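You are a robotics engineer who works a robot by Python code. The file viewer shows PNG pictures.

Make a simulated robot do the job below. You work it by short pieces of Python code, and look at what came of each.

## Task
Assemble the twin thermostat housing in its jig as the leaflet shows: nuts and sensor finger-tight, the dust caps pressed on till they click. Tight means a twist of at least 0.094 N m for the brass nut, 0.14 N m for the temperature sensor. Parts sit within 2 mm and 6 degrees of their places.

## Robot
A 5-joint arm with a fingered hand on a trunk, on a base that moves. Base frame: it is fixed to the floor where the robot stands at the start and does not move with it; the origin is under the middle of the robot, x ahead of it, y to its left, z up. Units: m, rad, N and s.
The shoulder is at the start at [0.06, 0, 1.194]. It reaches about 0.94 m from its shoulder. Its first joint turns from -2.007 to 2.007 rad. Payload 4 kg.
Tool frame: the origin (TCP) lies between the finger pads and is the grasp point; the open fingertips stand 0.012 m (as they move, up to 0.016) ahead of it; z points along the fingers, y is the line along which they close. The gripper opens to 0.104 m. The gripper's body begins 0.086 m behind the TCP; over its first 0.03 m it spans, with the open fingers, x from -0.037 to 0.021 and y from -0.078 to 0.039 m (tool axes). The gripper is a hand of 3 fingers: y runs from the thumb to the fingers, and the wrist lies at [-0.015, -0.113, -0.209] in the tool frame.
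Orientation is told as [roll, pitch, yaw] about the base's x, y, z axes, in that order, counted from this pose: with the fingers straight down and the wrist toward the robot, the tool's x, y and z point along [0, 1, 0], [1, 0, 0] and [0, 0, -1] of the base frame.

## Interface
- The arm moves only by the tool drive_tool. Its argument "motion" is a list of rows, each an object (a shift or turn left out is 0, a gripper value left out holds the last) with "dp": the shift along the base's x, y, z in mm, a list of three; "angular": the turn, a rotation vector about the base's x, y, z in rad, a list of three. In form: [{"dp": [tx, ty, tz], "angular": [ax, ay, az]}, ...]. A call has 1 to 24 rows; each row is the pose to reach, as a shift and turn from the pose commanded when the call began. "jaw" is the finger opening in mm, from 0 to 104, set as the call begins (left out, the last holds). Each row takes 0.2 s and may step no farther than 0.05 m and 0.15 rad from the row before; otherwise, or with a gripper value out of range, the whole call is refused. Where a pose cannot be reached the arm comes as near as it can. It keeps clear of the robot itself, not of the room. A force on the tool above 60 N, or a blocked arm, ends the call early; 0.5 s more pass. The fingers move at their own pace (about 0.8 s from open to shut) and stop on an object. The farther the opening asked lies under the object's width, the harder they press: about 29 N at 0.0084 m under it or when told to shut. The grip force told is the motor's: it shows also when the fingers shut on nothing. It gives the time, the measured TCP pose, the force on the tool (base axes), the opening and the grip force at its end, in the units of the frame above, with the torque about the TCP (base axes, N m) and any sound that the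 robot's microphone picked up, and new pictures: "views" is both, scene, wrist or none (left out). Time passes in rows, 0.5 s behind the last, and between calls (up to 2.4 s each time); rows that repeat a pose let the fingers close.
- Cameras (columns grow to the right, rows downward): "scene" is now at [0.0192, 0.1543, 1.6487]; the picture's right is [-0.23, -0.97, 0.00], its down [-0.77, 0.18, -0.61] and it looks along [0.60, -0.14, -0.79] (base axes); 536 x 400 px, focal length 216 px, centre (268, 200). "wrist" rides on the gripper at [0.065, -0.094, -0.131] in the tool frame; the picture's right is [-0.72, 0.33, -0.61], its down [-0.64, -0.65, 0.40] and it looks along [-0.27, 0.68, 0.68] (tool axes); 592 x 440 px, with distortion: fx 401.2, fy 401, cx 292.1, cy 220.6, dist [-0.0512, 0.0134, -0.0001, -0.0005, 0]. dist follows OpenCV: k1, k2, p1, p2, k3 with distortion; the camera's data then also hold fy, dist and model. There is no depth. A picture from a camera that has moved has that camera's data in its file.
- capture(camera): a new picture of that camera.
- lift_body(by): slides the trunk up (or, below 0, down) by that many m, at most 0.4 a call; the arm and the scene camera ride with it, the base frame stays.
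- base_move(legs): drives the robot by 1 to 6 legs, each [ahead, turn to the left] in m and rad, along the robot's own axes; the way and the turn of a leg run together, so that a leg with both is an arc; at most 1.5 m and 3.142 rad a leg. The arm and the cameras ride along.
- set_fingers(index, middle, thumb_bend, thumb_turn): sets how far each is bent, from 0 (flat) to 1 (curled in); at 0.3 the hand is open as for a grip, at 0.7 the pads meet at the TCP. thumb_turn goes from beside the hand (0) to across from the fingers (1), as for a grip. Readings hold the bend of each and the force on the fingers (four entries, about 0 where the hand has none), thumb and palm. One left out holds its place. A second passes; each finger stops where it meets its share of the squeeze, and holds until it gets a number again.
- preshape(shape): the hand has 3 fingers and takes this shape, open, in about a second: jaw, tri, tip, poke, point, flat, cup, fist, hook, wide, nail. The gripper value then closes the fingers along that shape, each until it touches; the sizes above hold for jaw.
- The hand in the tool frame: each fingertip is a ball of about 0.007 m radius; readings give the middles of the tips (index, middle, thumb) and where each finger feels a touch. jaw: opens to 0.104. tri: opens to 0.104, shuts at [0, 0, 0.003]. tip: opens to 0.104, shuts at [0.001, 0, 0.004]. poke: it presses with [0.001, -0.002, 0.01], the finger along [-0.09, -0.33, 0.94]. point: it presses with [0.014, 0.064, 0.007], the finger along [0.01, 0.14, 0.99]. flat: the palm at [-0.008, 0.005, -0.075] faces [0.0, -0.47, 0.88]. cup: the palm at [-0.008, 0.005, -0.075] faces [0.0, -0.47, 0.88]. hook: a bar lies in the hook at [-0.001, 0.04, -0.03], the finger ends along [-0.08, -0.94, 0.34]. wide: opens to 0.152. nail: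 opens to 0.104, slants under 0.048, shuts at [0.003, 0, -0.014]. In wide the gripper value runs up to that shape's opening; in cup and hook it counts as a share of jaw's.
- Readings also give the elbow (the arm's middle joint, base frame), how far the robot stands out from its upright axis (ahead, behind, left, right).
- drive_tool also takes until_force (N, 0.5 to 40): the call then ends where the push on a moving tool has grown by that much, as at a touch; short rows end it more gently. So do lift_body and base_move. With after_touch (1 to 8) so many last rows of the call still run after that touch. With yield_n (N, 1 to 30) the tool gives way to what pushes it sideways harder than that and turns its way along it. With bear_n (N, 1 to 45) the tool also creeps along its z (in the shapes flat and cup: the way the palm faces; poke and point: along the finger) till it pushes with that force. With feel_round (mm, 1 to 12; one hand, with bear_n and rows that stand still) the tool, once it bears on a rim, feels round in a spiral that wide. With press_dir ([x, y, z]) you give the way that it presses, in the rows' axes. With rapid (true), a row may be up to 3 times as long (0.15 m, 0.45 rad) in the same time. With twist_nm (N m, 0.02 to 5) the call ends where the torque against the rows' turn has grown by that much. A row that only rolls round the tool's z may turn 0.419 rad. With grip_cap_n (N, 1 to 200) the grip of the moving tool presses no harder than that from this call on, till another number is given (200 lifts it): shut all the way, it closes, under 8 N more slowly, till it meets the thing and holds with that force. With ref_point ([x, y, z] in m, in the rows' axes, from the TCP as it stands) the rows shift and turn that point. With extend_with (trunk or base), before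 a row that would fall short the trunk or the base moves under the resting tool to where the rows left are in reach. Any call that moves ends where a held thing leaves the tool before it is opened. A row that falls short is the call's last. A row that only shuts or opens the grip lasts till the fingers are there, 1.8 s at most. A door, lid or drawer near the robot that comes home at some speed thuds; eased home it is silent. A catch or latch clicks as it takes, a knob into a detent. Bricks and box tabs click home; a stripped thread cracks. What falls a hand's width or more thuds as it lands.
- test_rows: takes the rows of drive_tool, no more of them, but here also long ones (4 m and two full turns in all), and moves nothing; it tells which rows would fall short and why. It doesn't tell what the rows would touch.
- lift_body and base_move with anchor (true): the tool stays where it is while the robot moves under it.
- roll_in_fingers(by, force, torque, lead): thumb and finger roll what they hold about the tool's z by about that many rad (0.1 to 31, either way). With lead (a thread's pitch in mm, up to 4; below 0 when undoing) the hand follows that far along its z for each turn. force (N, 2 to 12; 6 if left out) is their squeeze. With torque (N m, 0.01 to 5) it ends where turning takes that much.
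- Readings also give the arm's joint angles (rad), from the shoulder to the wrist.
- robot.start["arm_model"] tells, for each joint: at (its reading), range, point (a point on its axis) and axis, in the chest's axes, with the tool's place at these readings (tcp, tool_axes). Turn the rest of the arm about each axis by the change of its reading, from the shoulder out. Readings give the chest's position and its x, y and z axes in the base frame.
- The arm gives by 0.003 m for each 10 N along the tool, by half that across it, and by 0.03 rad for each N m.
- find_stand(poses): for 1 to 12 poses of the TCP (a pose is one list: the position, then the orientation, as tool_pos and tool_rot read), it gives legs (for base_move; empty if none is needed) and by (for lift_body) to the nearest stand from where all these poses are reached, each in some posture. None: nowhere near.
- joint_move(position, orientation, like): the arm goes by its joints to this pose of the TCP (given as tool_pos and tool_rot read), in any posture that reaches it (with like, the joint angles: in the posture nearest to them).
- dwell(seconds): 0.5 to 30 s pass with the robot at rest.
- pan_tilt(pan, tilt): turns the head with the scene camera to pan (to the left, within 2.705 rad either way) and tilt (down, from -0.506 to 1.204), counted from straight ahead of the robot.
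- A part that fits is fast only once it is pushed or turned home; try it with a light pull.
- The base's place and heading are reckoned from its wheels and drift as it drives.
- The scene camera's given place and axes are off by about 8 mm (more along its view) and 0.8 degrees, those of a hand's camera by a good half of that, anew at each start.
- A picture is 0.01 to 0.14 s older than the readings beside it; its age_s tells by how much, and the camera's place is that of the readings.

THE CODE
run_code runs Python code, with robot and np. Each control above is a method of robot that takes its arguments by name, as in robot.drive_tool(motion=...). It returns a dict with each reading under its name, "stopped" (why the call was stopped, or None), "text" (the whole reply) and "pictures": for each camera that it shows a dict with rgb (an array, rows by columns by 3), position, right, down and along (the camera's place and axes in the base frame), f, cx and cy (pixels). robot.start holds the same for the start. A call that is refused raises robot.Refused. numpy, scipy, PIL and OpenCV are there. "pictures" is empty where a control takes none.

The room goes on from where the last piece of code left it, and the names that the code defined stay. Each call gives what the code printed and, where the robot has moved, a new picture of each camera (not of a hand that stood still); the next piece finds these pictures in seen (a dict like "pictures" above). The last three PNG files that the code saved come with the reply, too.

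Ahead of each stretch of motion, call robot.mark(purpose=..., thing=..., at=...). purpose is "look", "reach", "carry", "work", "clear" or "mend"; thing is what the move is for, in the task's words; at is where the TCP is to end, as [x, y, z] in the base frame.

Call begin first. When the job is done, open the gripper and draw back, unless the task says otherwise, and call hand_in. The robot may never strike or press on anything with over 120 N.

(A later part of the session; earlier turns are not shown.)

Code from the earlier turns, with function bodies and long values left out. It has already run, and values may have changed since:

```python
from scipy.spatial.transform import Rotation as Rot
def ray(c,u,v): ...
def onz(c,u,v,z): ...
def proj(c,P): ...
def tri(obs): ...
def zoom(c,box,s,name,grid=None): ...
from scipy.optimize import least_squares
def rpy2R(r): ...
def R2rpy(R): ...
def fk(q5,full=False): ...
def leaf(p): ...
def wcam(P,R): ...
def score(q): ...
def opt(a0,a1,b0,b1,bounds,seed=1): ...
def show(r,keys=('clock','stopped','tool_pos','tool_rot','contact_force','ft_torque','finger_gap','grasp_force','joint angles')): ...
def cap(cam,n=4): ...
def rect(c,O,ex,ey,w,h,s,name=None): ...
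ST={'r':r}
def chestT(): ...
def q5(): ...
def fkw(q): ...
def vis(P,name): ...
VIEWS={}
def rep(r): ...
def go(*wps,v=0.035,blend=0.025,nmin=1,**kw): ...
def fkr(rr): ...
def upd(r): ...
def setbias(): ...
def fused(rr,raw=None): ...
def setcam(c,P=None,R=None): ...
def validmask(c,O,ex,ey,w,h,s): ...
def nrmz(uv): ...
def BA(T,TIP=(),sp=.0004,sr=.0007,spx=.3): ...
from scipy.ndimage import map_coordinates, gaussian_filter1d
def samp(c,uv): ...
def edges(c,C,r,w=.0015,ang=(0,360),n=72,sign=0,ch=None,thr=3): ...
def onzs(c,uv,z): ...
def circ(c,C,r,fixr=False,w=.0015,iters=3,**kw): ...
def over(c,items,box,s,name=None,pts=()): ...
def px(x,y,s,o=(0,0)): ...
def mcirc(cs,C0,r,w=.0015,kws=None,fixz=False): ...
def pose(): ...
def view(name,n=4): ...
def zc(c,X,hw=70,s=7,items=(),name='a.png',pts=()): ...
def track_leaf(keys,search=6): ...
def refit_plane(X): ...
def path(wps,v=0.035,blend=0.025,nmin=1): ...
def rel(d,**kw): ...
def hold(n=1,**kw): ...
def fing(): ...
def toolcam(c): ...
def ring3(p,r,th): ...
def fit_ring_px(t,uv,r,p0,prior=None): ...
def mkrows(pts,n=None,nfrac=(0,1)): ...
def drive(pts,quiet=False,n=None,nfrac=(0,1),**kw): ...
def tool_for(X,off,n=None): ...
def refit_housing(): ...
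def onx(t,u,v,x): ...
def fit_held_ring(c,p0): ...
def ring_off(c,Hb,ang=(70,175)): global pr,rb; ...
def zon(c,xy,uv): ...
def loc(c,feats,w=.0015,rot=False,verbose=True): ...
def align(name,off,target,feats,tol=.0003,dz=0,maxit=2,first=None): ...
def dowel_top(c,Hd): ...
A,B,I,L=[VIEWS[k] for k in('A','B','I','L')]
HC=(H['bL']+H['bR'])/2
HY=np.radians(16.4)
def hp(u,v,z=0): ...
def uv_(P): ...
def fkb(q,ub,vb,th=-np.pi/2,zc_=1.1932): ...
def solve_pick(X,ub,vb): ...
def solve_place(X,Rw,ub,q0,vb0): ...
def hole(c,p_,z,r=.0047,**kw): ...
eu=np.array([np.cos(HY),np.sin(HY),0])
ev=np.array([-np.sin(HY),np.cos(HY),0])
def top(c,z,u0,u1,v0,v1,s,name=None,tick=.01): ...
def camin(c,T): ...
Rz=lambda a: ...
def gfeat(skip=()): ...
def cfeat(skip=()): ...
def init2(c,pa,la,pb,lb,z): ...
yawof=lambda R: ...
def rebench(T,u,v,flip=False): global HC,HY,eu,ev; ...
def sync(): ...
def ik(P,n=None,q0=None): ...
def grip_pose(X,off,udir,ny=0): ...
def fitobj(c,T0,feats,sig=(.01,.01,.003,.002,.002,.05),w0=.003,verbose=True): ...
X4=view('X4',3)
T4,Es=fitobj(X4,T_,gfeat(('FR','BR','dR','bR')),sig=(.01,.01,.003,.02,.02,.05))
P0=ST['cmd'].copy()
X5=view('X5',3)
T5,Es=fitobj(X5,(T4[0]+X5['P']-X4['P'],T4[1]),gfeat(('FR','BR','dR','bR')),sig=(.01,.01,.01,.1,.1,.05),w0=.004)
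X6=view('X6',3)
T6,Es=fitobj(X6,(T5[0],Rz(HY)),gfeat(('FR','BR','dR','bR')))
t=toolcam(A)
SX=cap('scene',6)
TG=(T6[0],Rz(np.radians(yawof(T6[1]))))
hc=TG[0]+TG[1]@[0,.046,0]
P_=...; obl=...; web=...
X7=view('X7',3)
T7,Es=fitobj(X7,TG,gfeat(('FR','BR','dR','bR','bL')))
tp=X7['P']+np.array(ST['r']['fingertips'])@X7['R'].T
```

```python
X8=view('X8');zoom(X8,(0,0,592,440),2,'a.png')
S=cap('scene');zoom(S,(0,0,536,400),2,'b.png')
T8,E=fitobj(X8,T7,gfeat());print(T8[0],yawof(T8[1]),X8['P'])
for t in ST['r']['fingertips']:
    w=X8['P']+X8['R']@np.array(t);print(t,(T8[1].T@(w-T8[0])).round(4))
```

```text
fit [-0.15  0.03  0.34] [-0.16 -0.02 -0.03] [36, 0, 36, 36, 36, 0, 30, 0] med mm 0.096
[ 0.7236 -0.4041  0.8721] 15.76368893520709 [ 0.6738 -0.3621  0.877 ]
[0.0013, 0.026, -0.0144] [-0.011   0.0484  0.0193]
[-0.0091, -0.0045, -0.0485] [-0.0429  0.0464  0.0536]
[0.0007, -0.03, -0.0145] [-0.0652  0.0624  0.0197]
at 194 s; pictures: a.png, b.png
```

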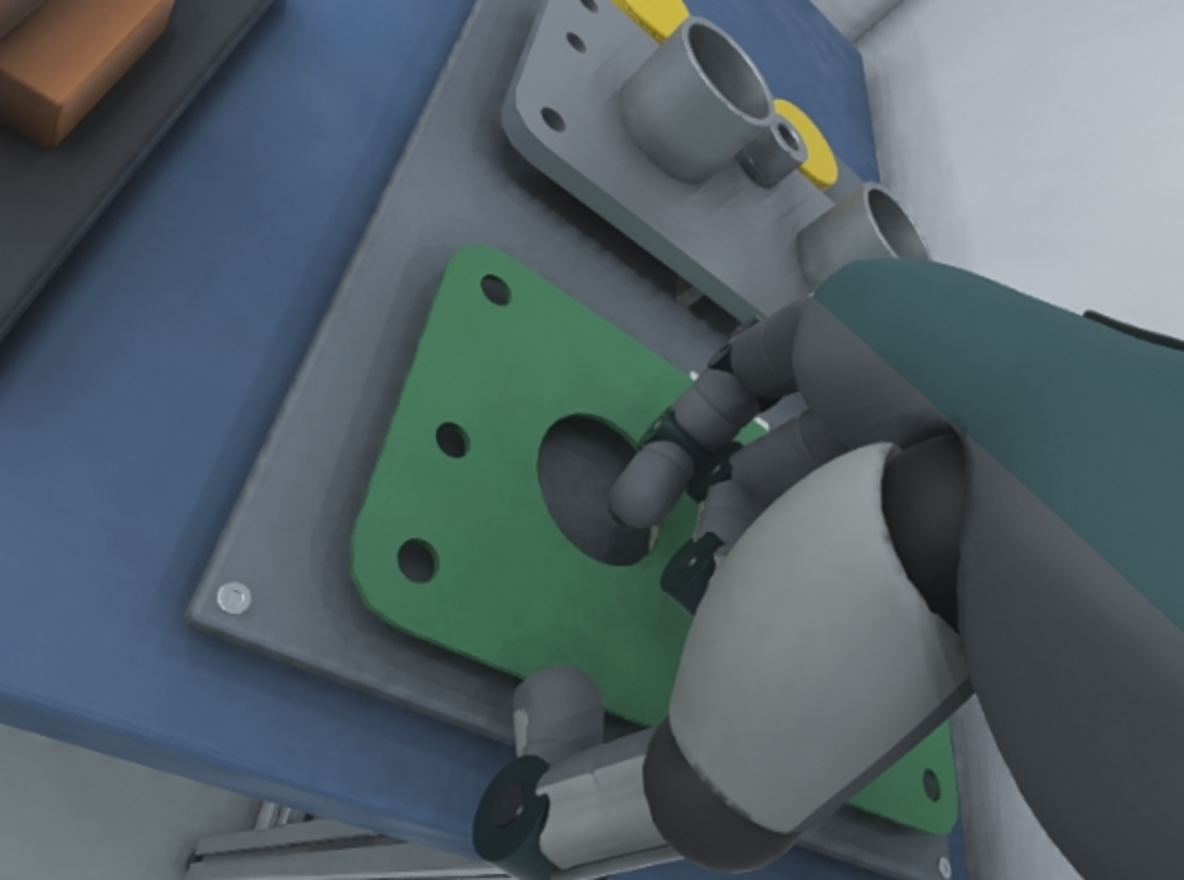

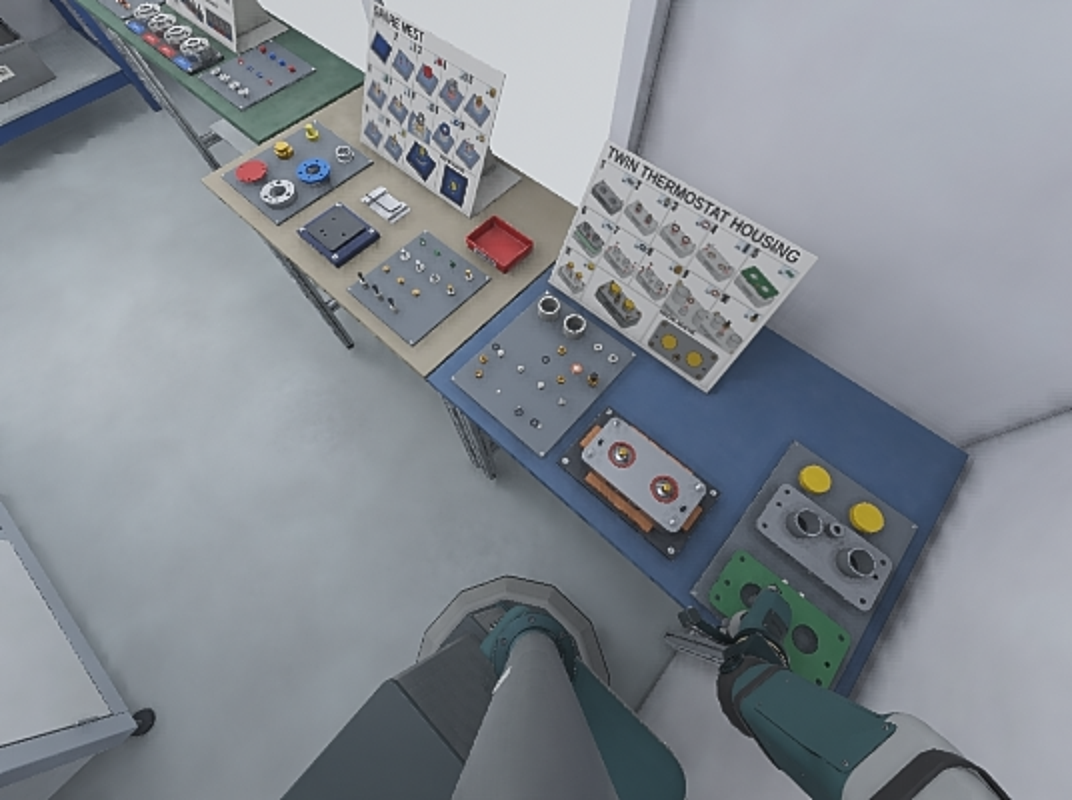

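View /tmp/a.png

```text
The path /tmp/a.png does not exist. Please provide a valid path.
```

```python
tg=ST['cmd']+[0,0,-0.0145]
robot.mark(purpose='reach',thing='green gasket',at=tg.tolist())
r=go(tg,v=0.004,until_force=2.0)
X9=view('X9');zoom(X9,(150,150,450,440),3.5,'a.png')
T9,E=fitobj(X9,T7,gfeat());print(T9[0],yawof(T9[1]),X9['P']);fing()
for t in ST['r']['fingertips']:
    w=X9['P']+X9['R']@np.array(t);print(t,(T9[1].T@(w-T9[0])).round(4))
```

```text
t 195.1 P [0.6726, -0.3624, 0.8626] rot [-0.004, 0.003, 0.01] F [-0.9, 0.2, 0.1] T [-0.05, -0.02, -0.01] gap 0.0433 g 0.2 joints allow a turn about the tool's z of: [0.0, 0.0]
   fused [ 0.6739 -0.3622  0.8632] err [ 0.3 -0.5 -0.3]
fit [-0.03 -0.28 -0.03] [-0.17 -0.03 -0.05] [36, 0, 36, 36, 36, 0, 26, 0] med mm 0.075
[ 0.7237 -0.4044  0.8717] 15.750683938916822 [ 0.6737 -0.3622  0.8632]
tips [[0.0002, 0.0285, -0.0136], [-0.009, -0.0043, -0.0475], [0.0007, -0.0299, -0.0156]] ff [0.0, 0.1, 0.0, 0.0, 0.1, 0.0] {}
[0.0002, 0.0285, -0.0136] [-0.009   0.047   0.0051]
[-0.009, -0.0043, -0.0475] [-0.0429  0.0467  0.0392]
[0.0007, -0.0299, -0.0156] [-0.0653  0.0627  0.0074]
at 195 s; pictures: scene, wrist, a.png
```

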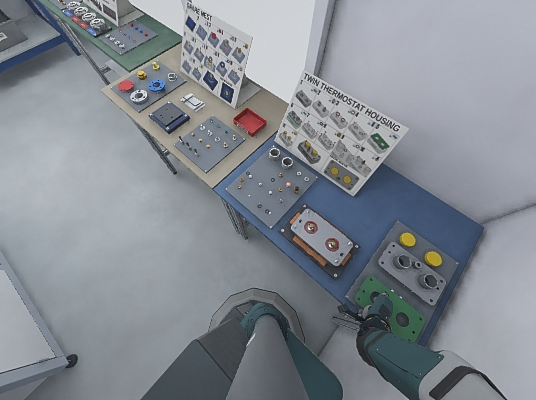

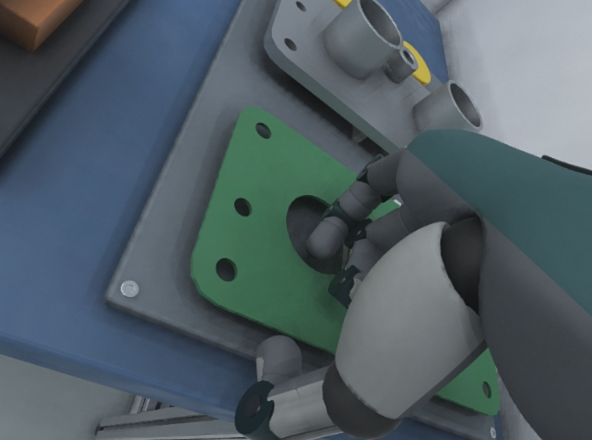

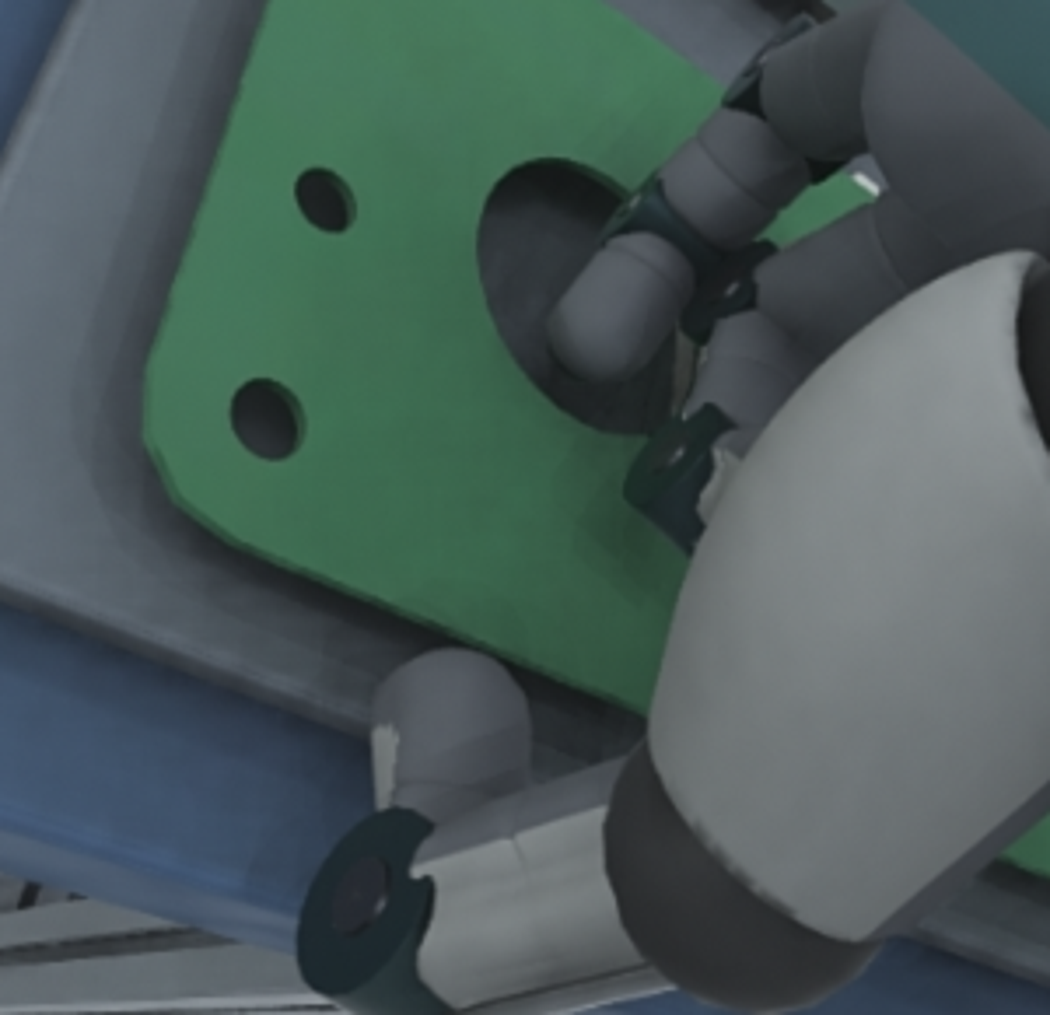

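```python
tg=ST['cmd']+[0.0008,0.0002,-0.0015]
r=drive([tg]*5,jaw=0,grip_cap_n=10)
fing()
X10=view('X10');zoom(X10,(150,150,450,440),3.5,'a.png')
T10,E=fitobj(X10,T7,gfeat(),sig=(.01,.01,.003,.03,.03,.05));print(T10[0],yawof(T10[1]),X10['P'])
for t in ST['r']['fingertips']:
    w=X10['P']+X10['R']@np.array(t);print(t,(T10[1].T@(w-T10[0])).round(4))
print(r['text'])
```

```text
t 196.5 P [0.6731, -0.3618, 0.8609] rot [-0.004, 0.002, 0.012] F [0.0, 0.3, 1.3] T [-0.01, -0.01, 0.04] gap 0.0281 g 5.2 mean force: [0.02, -0.18, 0.48] touch: [[0.0015, 0.0165, -0.0094], -, [0.0053, -0.0188, -0.0087]] joints allow a turn about the tool's z of: [0.0, 0.0]
   fused [ 0.6739 -0.3619  0.8614] err [-0.6 -0.5 -0.6]
tips [[0.0027, 0.0208, -0.0138], [-0.0093, -0.0027, -0.0526], [0.0018, -0.0233, -0.0143]] ff [5.1, 0.0, 0.0, 0.0, 8.3, 0.0] {'touch': [[0.0015, 0.0165, -0.0094], None, [0.0053, -0.0188, -0.0087]]}
fit [-1.44  0.47  0.51] [-1.5  -0.33  0.01] [36, 0, 36, 36, 36, 7, 25, 0] med mm 0.085
[ 0.7223 -0.4037  0.8723] 15.81003556170745 [ 0.6737 -0.362   0.8616]
[0.0027, 0.0208, -0.0138] [-0.0146  0.0505  0.0043]
[-0.0093, -0.0027, -0.0526] [-0.0402  0.0443  0.0431]
[0.0018, -0.0233, -0.0143] [-0.0574  0.0611  0.0053]
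clock: 196.5
tool_pos: [0.6731, -0.3618, 0.8609]
tool_rot: [-0.004, 0.002, 0.012]
contact_force: [0.0, 0.3, 1.3]
mean force: [0.02, -0.18, 0.48]
ft_torque: [-0.01, -0.01, 0.04]
finger_gap: 0.0281
grasp_force: 5.2
shape: nail
bend: [0.71, 0.96, 0.5, 1.0]
finger forces: [5.1, 0.0, 0.0, 0.0, 8.3, 0.0]
fingertips: [[0.0027, 0.0208, -0.0138], [-0.0093, -0.0027, -0.0526], [0.0018, -0.0233, -0.0143]]
touch: [[0.0015, 0.0165, -0.0094], -, [0.0053, -0.0188, -0.0087]]
joint angles: [-1.311, 0.731, 0.0, 2.347, 0.0, -0.581, -0.007]
elbow: [0.5037, -0.3779, 1.4254]
joints allow a turn about the tool's z of: [0.0, 0.0]
trunk travel left (down, up): [-0.707, 0.283]
robot x, y, heading: [0.2297, -0.3209, -1.306]
stands out: [0.286, 0.286, 0.48, 0.326]
chest position: [0.2306, -0.3215, 1.1938]
chest axes: [[0.263, -0.9648, 0.0], [0.9648, 0.263, -0.0001], [0.0001, 0.0001, 1.0]]
head pan, tilt: [2.299, 1.148]
at 196 s; pictures: scene, wrist, a.png
```

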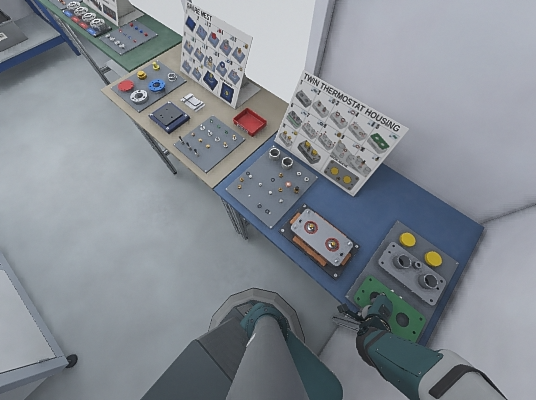

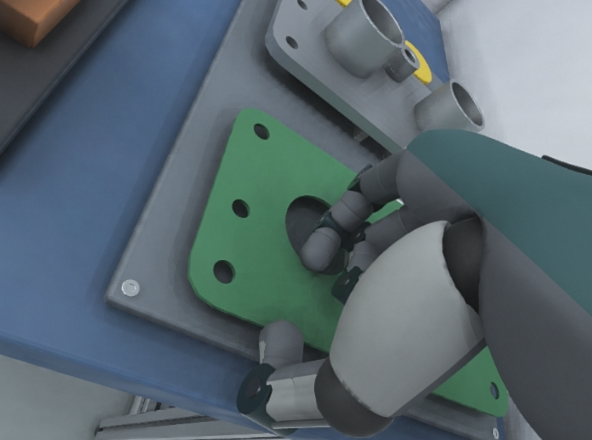

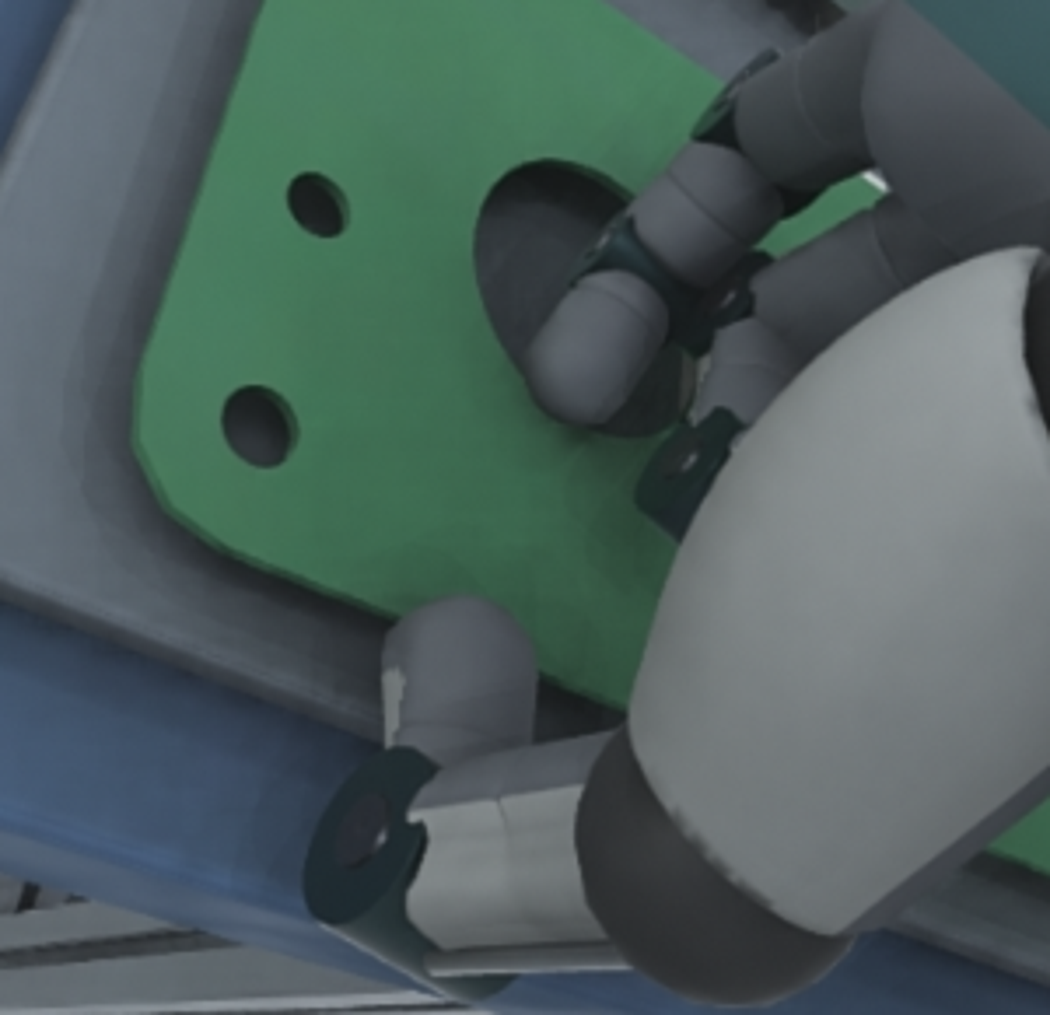

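```python
tg=ST['cmd']+[0,0,0.012]
robot.mark(purpose='carry',thing='green gasket',at=tg.tolist())
r=go(tg,v=0.002)
fing()
X11=view('X11');zoom(X11,(0,0,592,440),2,'a.png')
try:
    T11,E=fitobj(X11,(T10[0]+[0,0,.011],T10[1]),gfeat(),sig=(.01,.01,.01,.1,.1,.05),w0=.004);print(T11[0],yawof(T11[1]),T11[1][2],X11['P'])
except Exception as e: print(e)
```

```text
t 198.2 P [0.6741, -0.3624, 0.8728] rot [-0.004, 0.003, 0.01] F [-0.4, 0.7, -0.3] T [0.01, 0.05, 0.02] gap 0.0265 g 5.4 touch: [[0.0002, 0.0156, -0.0073], -, [0.0047, -0.0181, -0.0088]] joints allow a turn about the tool's z of: [0.0, 0.0]
   fused [ 0.6745 -0.3621  0.8727] err [-0.  -0.7 -1.3]
tips [[0.0023, 0.0201, -0.0127], [-0.0099, -0.0037, -0.0527], [0.0016, -0.0235, -0.0148]] ff [14.0, 0.1, 0.0, 0.0, 5.8, 0.1] {'touch': [[0.0002, 0.0156, -0.0073], None, [0.0047, -0.0181, -0.0088]]}
fit [-0.44 -1.48  1.21] [ 0.03  0.65 -1.38] [36, 0, 36, 12, 36, 4, 20, 0] med mm 0.152
[ 0.7218 -0.4052  0.8845] 14.432745212791854 [-0.0091 -0.0219  0.9997] [ 0.6743 -0.3621  0.8729]
at 198 s; pictures: scene, wrist, a.png
```

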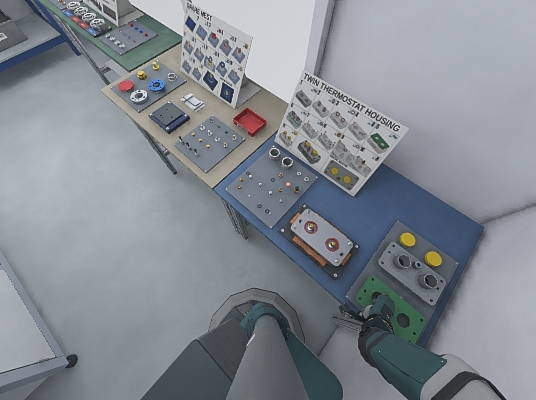

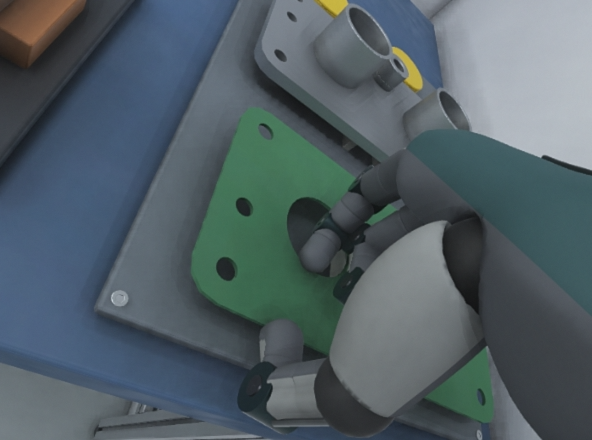

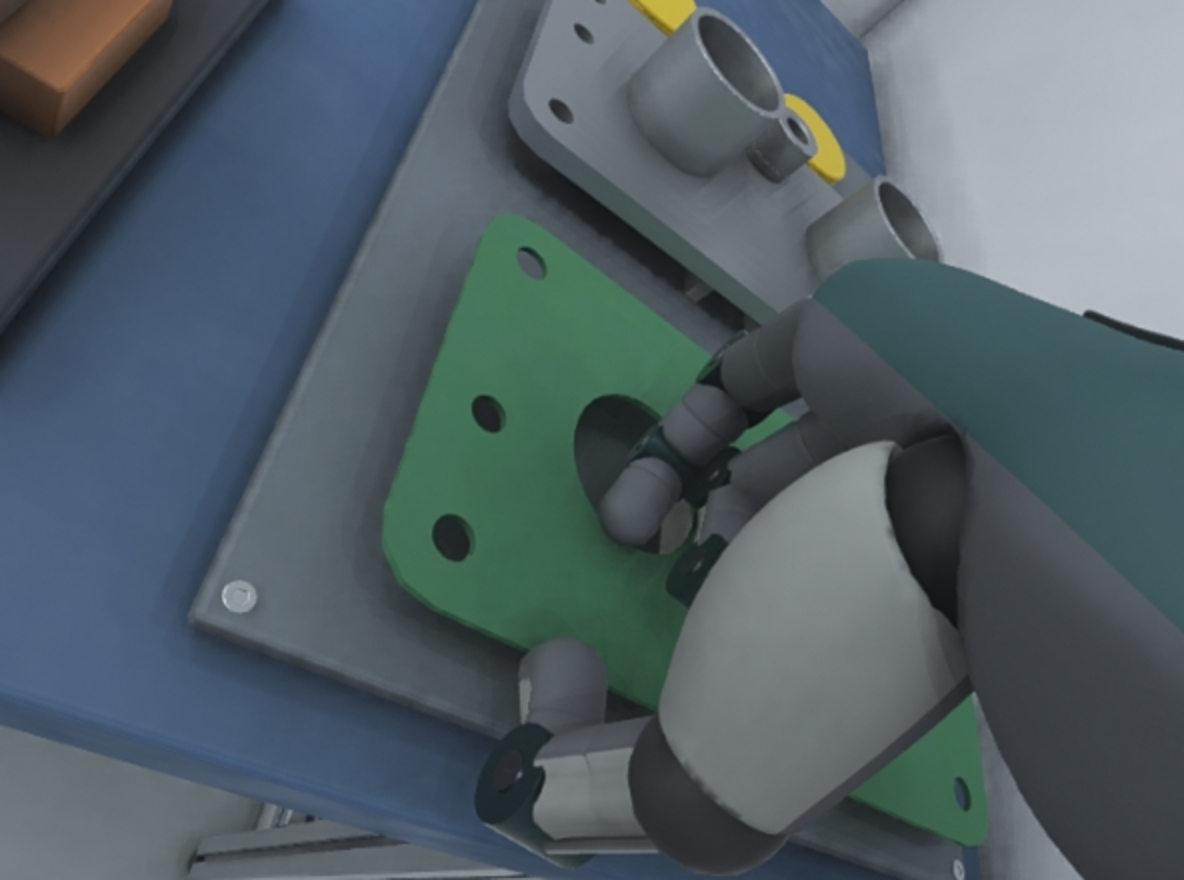

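```python
def relT(c,T): return (c['R'].T@(T[0]-c['P']),c['R'].T@T[1])
def absT(P,R,Tr): return (P+R@Tr[0],R@Tr[1])
GR=relT(X11,T11);print(GR[0])
print('gasket uv',uv_(T11[0]))
d=np.array([np.cos(.01),np.sin(.01),0])
tg=ST['cmd']+d*0.040+[0,0,0.06]
robot.mark(purpose='carry',thing='green gasket',at=tg.tolist())
r=go(ST['cmd']+[0,0,0.03],tg,v=0.012,blend=0.02)
fing()
X12=view('X12');zoom(X12,(0,0,592,440),2,'a.png')
T12,E=fitobj(X12,absT(X12['P'],X12['R'],GR),gfeat(),sig=(.01,.01,.01,.1,.1,.05),w0=.004);print(T12[0],yawof(T12[1]),T12[1][2],X12['P'],uv_(T12[0]))
GR=relT(X12,T12);print(GR[0])
```

```text
[-0.0436  0.047  -0.0116]
gasket uv [-0.0396 -0.3009  0.8845]
t 200.3 P [0.7136, -0.3605, 0.9319] rot [-0.002, 0.003, 0.012] F [-0.2, -1.0, -0.7] T [0.03, 0.04, -0.02] gap 0.0264 g 5.1 touch: [[-0.001, 0.0155, -0.0081], -, [0.0033, -0.0174, -0.0092]] joints allow a turn about the tool's z of: [0.0, 0.0]
   fused [ 0.7141 -0.3603  0.9327] err [-0.3  0.7 -1.3]
tips [[0.0023, 0.0201, -0.0127], [-0.0099, -0.0037, -0.0527], [0.0016, -0.0235, -0.0148]] ff [15.0, 0.0, 0.0, 0.1, 5.8, 0.1] {'touch': [[-0.001, 0.0155, -0.0081], None, [0.0033, -0.0174, -0.0092]]}
fit [-0.19  0.24 -0.42] [ 1.15 -0.23  0.43] [36, 0, 36, 12, 36, 3, 19, 0] med mm 0.166
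[ 0.7615 -0.4031  0.9445] 14.94679126229555 [ 0.0002 -0.0025  1.    ] [ 0.7141 -0.3604  0.9334] [-0.0009 -0.3094  0.9445]
[-0.0433  0.0468 -0.0112]
at 200 s; pictures: scene, wrist, a.png
```

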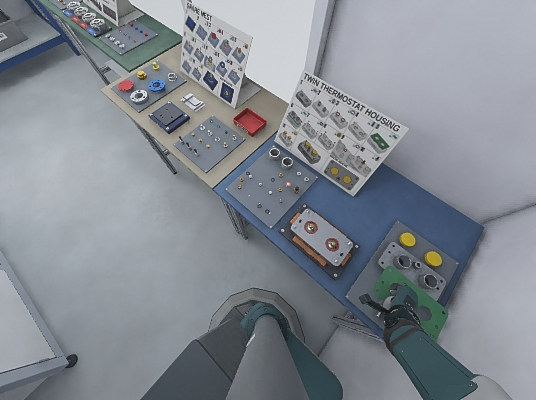

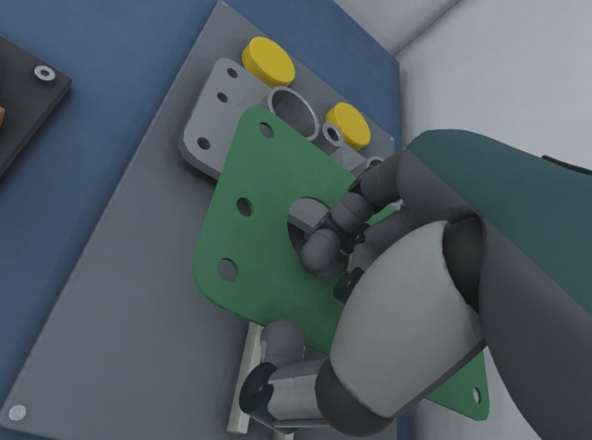

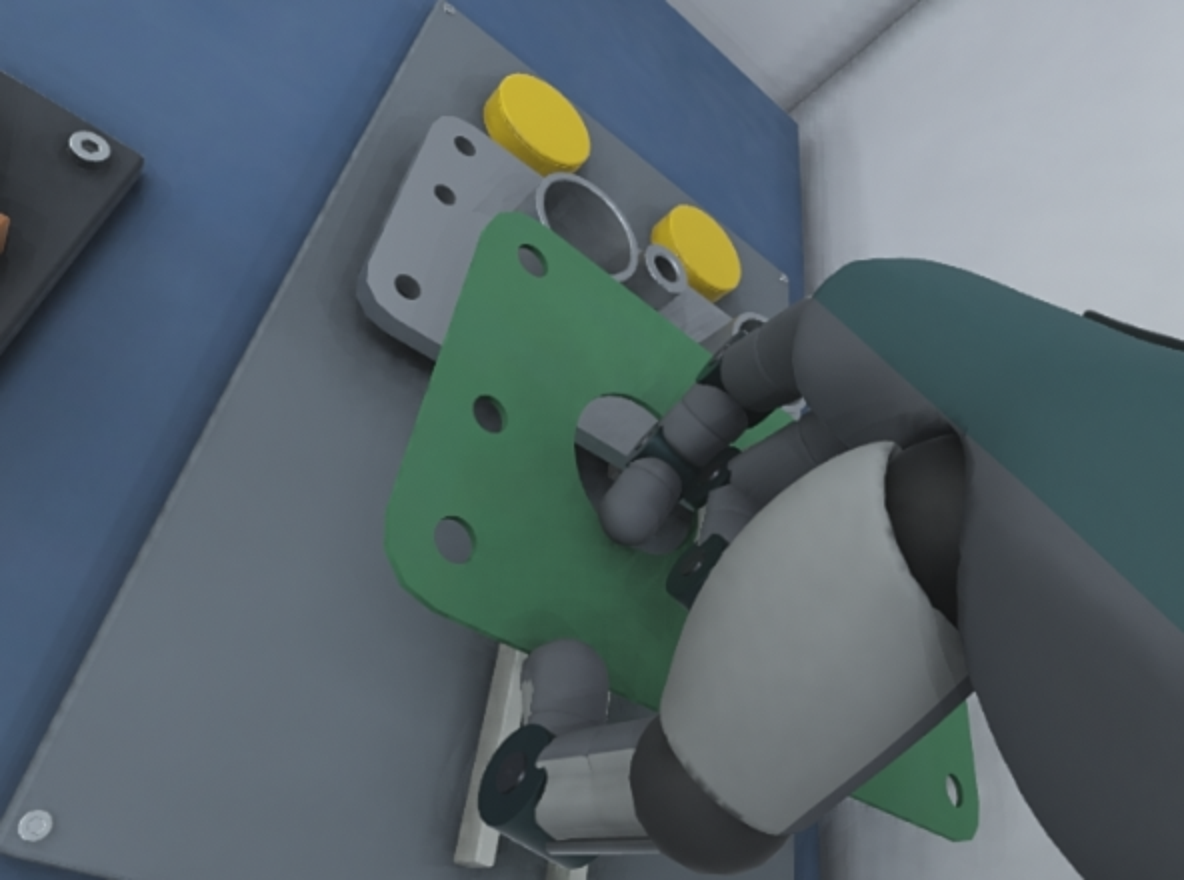

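```python
robot.mark(purpose='carry',thing='green gasket',at=(ST['cmd']+0.306*ev).tolist())
r=upd(robot.base_move(legs=[[-0.306,0]]));rep(r);sync();print(r['robot x, y, heading']);fing()
Y1=view('Y1');zoom(Y1,(0,0,592,440),2,'a.png',grid=50)
T13,E=fitobj(Y1,absT(Y1['P'],Y1['R'],GR),gfeat(),sig=(.01,.01,.01,.1,.1,.05),w0=.004);print(T13[0],yawof(T13[1]),T13[1][2],Y1['P'],uv_(T13[0]))
print(list(VIEWS))
```

```text
t 202.4 P [0.6314, -0.0643, 0.9332] rot [-0.002, 0.003, 0.01] F [-0.6, 0.1, -0.5] T [0.03, 0.02, -0.01] gap 0.0264 g 4.7 touch: [[-0.0001, 0.0163, -0.0077], -, [0.0045, -0.0186, -0.0092]]
[0.1496, -0.022, -1.305]
tips [[0.0023, 0.0201, -0.0127], [-0.0099, -0.0037, -0.0527], [0.0016, -0.0235, -0.0148]] ff [14.9, 0.1, 0.0, 0.0, 5.8, 0.0] {'touch': [[-0.0001, 0.0163, -0.0077], None, [0.0045, -0.0186, -0.0092]]}
fit [-1.09  0.15  0.35] [ 0.1  -0.09 -0.33] [36, 0, 36, 12, 36, 4, 21, 0] med mm 0.171
[ 0.6781 -0.1069  0.9447] 14.519050739272858 [ 0.0022 -0.0005  1.    ] [ 0.6319 -0.0643  0.9332] [-0.0029 -0.0018  0.9447]
['V2', 'V1', 'A', 'B', 'C', 'D', 'E', 'F', 'G', 'I', 'J', 'K', 'K2', 'K3', 'L', 'M', 'N', 'O1', 'O2', 'Q', 'Q2', 'R1', 'R2', 'R3', 'R4', 'R5', 'R6', 'R7', 'R8', 'R9', 'R10', 'R11', 'R12', 'R13', 'S1', 'S2', 'S3', 'S4', 'S5', 'S6', 'S7', 'T1', 'T2', 'T3', 'T4', 'T5', 'U1', 'U21', 'U3', 'U4', 'U5', 'U6', 'T6', 'T7', 'T8', 'U7', 'U8', 'U9', 'U10', 'W1', 'X1', 'X2', 'X3', 'X4', 'X5', 'X6', 'X7', 'X8', 'X9', 'X10', 'X11', 'X12', 'Y1']
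at 202 s; pictures: scene, wrist, a.png
```

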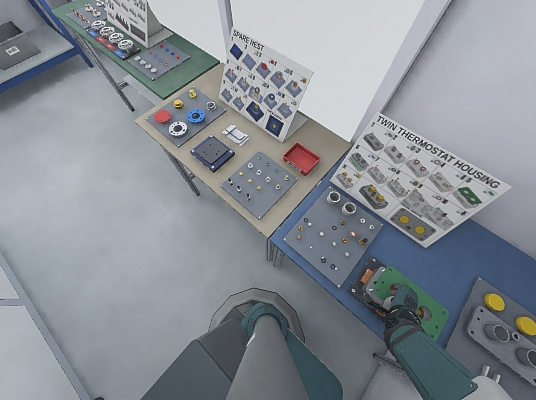

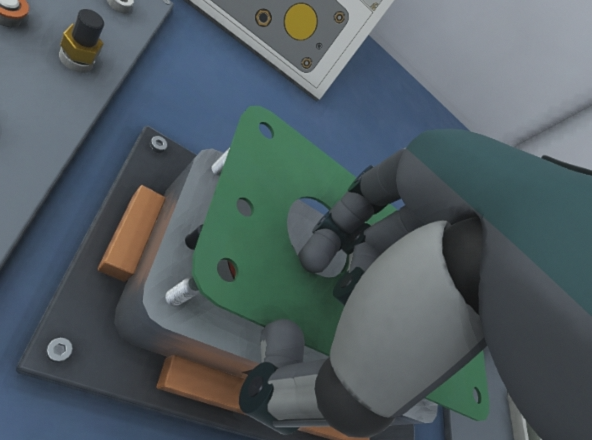

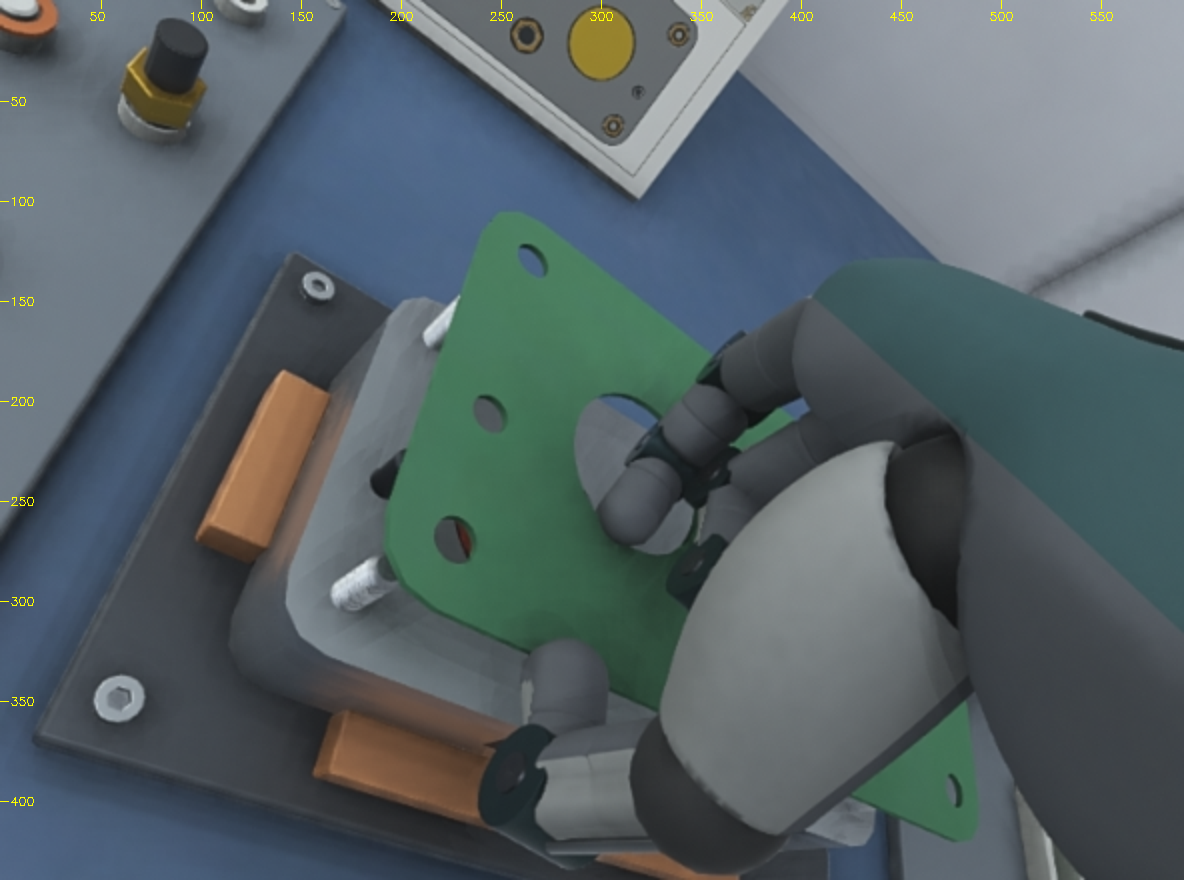

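```python
def uv0(P):
    d=np.array(P)[:2]-np.array([0.67975,-0.09225]);a=np.radians(16.4);return np.array([d[0]*np.cos(a)+d[1]*np.sin(a),-d[0]*np.sin(a)+d[1]*np.cos(a)]).round(4)
def hp0(u,v,z):
    a=np.radians(16.4);return np.array([0.67975+u*np.cos(a)-v*np.sin(a),-0.09225+u*np.sin(a)+v*np.cos(a),z])
for k,c in VIEWS.items():
    if k[0] in 'XY' or k in('V1','V2'): continue
    o=[]
    for su,sv in((1,1),(-1,1),(1,-1),(-1,-1)):
        X=hp0(su*.0664,sv*.1179,.8635);p=proj(c,X)[0]
        if 15<p[0]<577 and 15<p[1]<425:
            try:
                C,rr,m,E=circ(c,X,.00507,w=.002,sign=-1)
                if m<.1 and len(E)>55: o.append((su,sv,uv0(C).tolist(),round(rr*1000,2)))
            except Exception as e: pass
    if len(o)>=2: print(k,o)
for p in((159,143),(60,349)):
    C,rr,m,E=circ(Y1,onz(Y1,*p,.8635),.00507,w=.002,sign=-1);print(C,rr,m,len(E),uv_(C))
```

```text
B [(1, 1, [0.0667, 0.1179], np.float64(5.07)), (-1, 1, [-0.0658, 0.1179], np.float64(5.07))]
[0.7134 0.0274 0.8635] 0.005102959662533 0.04514674729374667 72 [0.0666 0.1184 0.8635]
[ 0.5851 -0.0077  0.8635] 0.004992460893149592 0.027711349868591705 72 [-0.0663  0.1186  0.8635]
at 202 s; pictures: none, as the robot has not moved
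```

```python
SCR={'LB':(0.0667,0.1179),'LF':(-0.0658,0.1179)}
def regis(obs):
    # obs: list of (uv, world xy)
    global HC,HY,eu,ev
    A=np.array([o[0] for o in obs]);B=np.array([o[1][:2] for o in obs]);a=A-A.mean(0);b=B-B.mean(0)
    HY=np.arctan2((a[:,0]*b[:,1]-a[:,1]*b[:,0]).sum(),(a*b).sum());eu=np.array([np.cos(HY),np.sin(HY),0]);ev=np.array([-np.sin(HY),np.cos(HY),0])
    HC=np.r_[B.mean(0)-(A.mean(0)[0]*eu+A.mean(0)[1]*ev)[:2],.9];print('HC',HC,np.degrees(HY),'res',[((hp(*o[0])[:2]-o[1][:2])*1000).round(2).tolist() for o in obs])
obs=[(SCR[k],circ(Y1,hp(*SCR[k],-.0365),.00507,w=.002,sign=-1)[0]) for k in SCR];regis(obs)
its=[(hp(su*.0391,sv*.088,z),.004) for su in(1,-1) for sv in(1,-1) for z in(0,.0202)]+[(hp(-.0089,sv*.088,z),.004,(255,255,0)) for sv in(1,-1) for z in(0,.012)]
over(Y1,its,(140,120,280,330),5,'a.png');over(Y1,its+[(hp(-.0391,-.088,0),.014,(255,0,0))],(380,350,500,440),8,'b.png')
```

```text
HC [ 0.6799 -0.104   0.9   ] 15.284994837329583 res [[-0.21, -0.06], [0.21, 0.06]]
at 202 s; pictures: a.png, b.png
```

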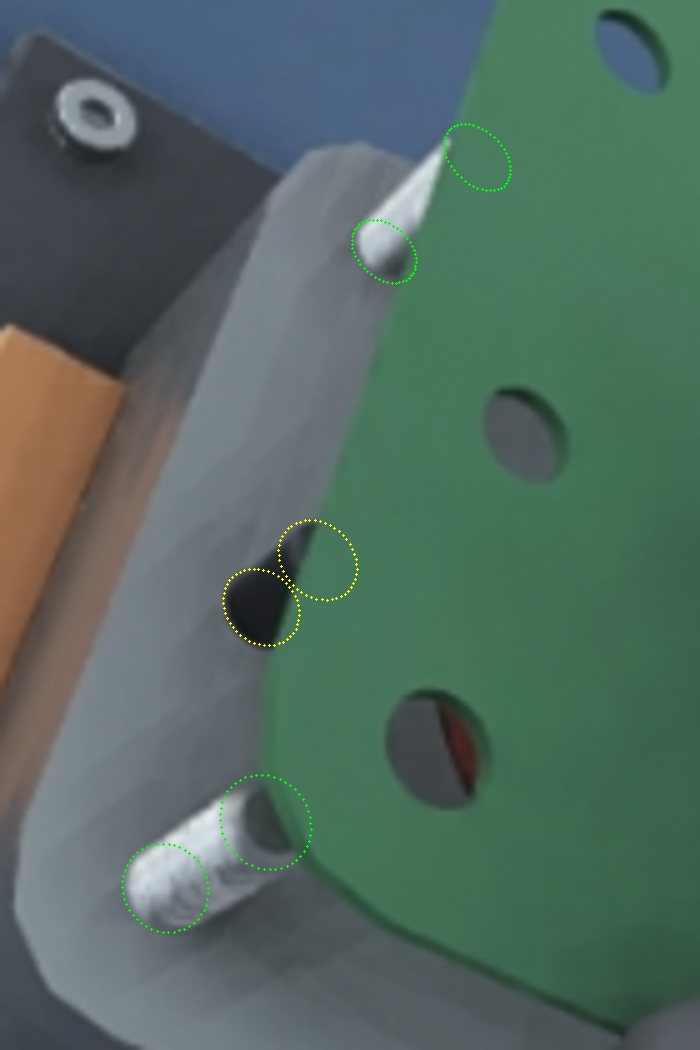

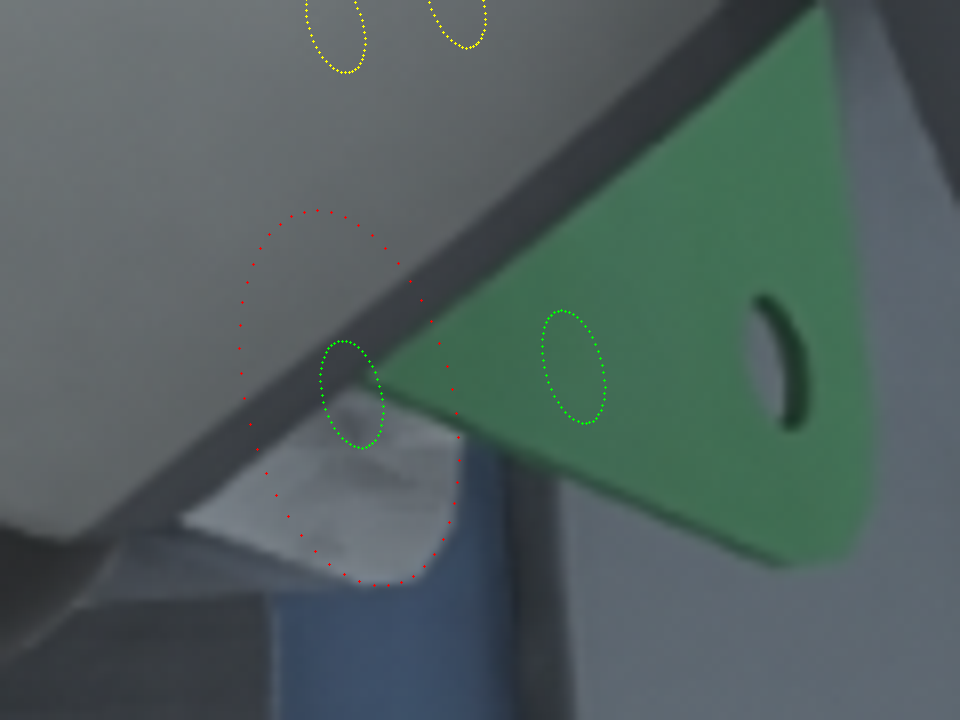

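```python
def arcs(C,r,a0=0,a1=360,n=24,out=-1):
    th=np.radians(np.linspace(a0,a1,n,endpoint=False));N=np.stack([np.cos(th),np.sin(th),0*th],1);return np.array(C)+r*N,out*N
def seg(A,B,N,n=20): return np.linspace(A,B,n),np.tile(N,(n,1))
def cat(L): return np.concatenate([l[0] for l in L]),np.concatenate([l[1] for l in L])
def fitc(c,T0,PN,chf,sig=(.01,.01,.01,.1,.1,.05),ws=(.002,.0012,.001),thr=3,verbose=True,keep=None):
    Pm,Nm=PN;x=np.zeros(6);mk=lambda x:(T0[0]+x[:3],Rot.from_rotvec(x[3:]).as_matrix()@T0[1])
    for w in ws:
        t=camin(c,mk(x));rs=np.linspace(-w,w,41);Q=Pm[:,None]+rs[None,:,None]*Nm[:,None]
        uv=proj(t,Q.reshape(-1,3)).reshape(len(Pm),41,2);I=samp(c,uv)
        wall=((t['position']-Pm)*Nm).sum(1)/np.abs(t['position'][2]-Pm[:,2])
        Tg=np.cross(Nm,[0,0,1.]);tn=proj(t,Pm+Tg*1e-4)-proj(t,Pm);tn/=np.linalg.norm(tn,axis=1)[:,None];nn=np.stack([tn[:,1],-tn[:,0]],1)
        idx=[];E=[]
        for i in range(len(Pm)):
            s=chf(I[i],wall[i])
            if s is None: continue
            st=abs((uv[i,1]-uv[i,0])@nn[i]);g=-gaussian_filter1d(s,max(1,.5/st),order=1,mode='nearest')/st;j=g.argmax()
            if 1<j<39 and g[j]>thr and 1<uv[i,j,0]<590 and 1<uv[i,j,1]<438 and (keep is None or keep(uv[i,j])):
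                d=.5*(g[j-1]-g[j+1])/(g[j-1]-2*g[j]+g[j+1]);idx.append(i);E.append(uv[i,j]+d*(uv[i,j+1]-uv[i,j]))
        E=np.array(E)
        def f(x):
            o=((proj(camin(c,mk(x)),Pm[idx])-E)*nn[idx]).sum(1)/.25
            return np.r_[o/(1+(o/2)**2)**.35,x/np.array(sig)]
        s=least_squares(f,x,x_scale=[.001]*3+[.01]*3);x=s.x
    if verbose: print('fitc',(x[:3]*1000).round(2),np.degrees(x[3:]).round(2),len(E),'med px',(np.median(np.abs(s.fun[:-6]))*.25).round(3))
    return mk(x),E
GM=cat([arcs([.0391,.088,0],.0045),arcs([-.0391,.088,0],.0045),arcs([-.0391,-.088,0],.0045),arcs([-.0089,.088,0],.0042),arcs([0,.046,0],.02,-30,150,30),
        seg([-.038,.102,0],[.038,.102,0],[0,1,0]),seg([-.053,.087,0],[-.053,.072,0],[-1,0,0],8),seg([-.053,-.04,0],[-.053,-.086,0],[-1,0,0],12),seg([.053,.087,0],[.053,.035,0],[1,0,0]),seg([-.038,-.102,0],[-.015,-.102,0],[0,-1,0],8)])
def gch(I,wall):
    if wall>.35: return I[:,1]*1.0-.3*I[:,0]
    if wall<0: return I[:,1]-.5*I[:,0]-.5*I[:,2]
    return None
T14,E=fitc(Y1,T13,GM,gch);print(T14[0],yawof(T14[1]),T14[1][2],uv_(T14[0]))
over(Y1,[],(170,90,400,330),4,'a.png',pts=E);over(Y1,[],(410,330,510,440),6,'b.png',pts=E)
for h in([.0391,.088,0],[-.0391,.088,0],[-.0391,-.088,0],[.0391,-.088,0]): print(h,uv_(T14[0]+T14[1]@h))
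```

```text
fitc [-1.06 -0.09  0.14] [ 0.39  1.3  -0.24] 127 med px 0.241
[ 0.6771 -0.107   0.9448] 14.28636711647591 [-0.0182  0.0118  0.9998] [-0.0035 -0.0022  0.9448]
[0.0391, 0.088, 0] [0.0371 0.0851 0.9452]
[-0.0391, 0.088, 0] [-0.0411  0.0865  0.9466]
[-0.0391, -0.088, 0] [-0.0442 -0.0895  0.9445]
[0.0391, -0.088, 0] [ 0.034  -0.0908  0.9431]
at 202 s; pictures: a.png, b.png
```

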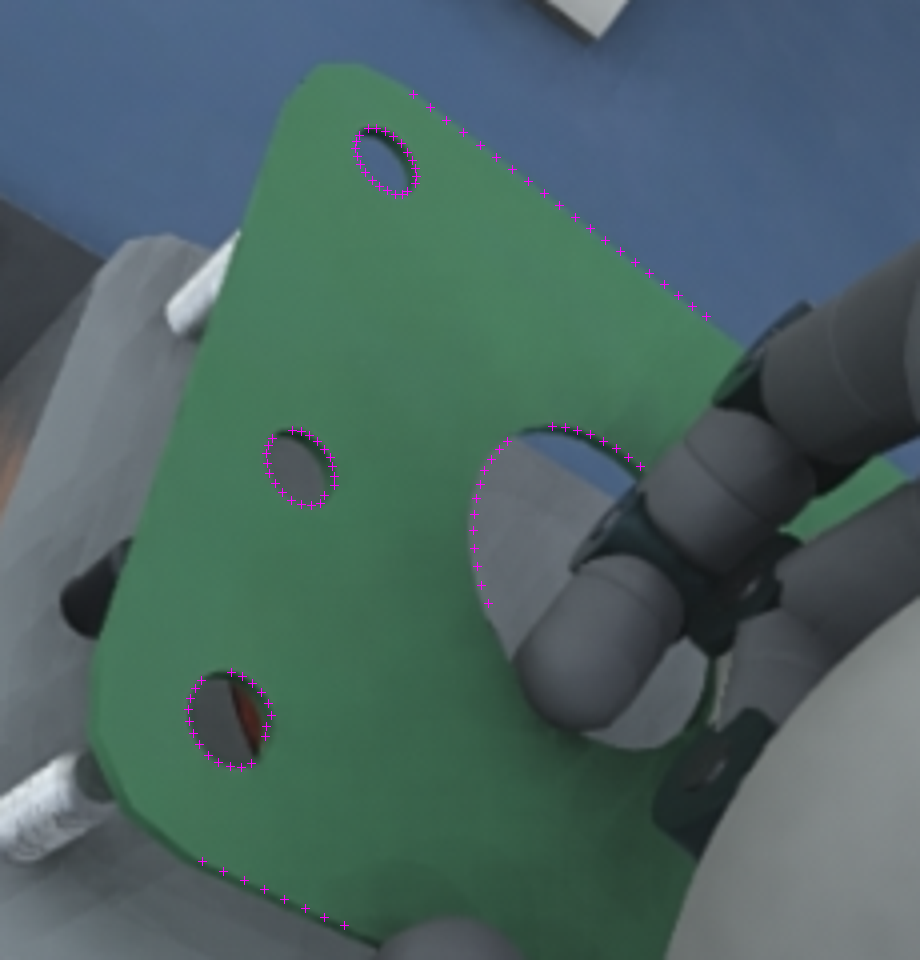

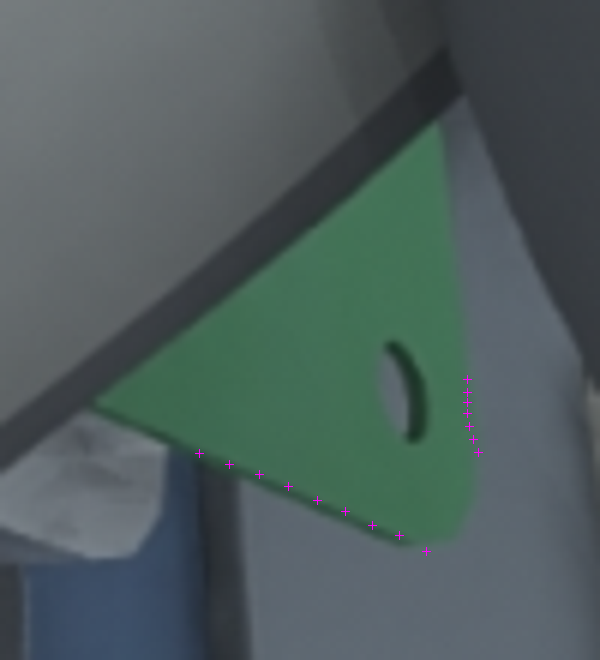

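```python
p=proj(camin(Y1,T14),GM[0])
over(Y1,[],(170,90,400,330),4,'a.png',pts=p);over(Y1,[],(440,360,510,440),10,'b.png',pts=p)
# the same model on the gasket lying flat (X9)
T9b,E=fitc(X9,(T9[0],T9[1]),GM,gch);print(T9b[0],yawof(T9b[1]),T9b[1][2]);over(X9,[],(450,350,520,430),10,'c.png',pts=proj(camin(X9,T9b),GM[0]))
```

```text
fitc [-0.14 -0.01  0.17] [ 0.06 -0.08 -0.01] 156 med px 0.129
[ 0.7235 -0.4044  0.8719] 15.735857646244948 [ 0.0046 -0.0012  1.    ]
at 202 s; pictures: a.png, b.png, c.png
```

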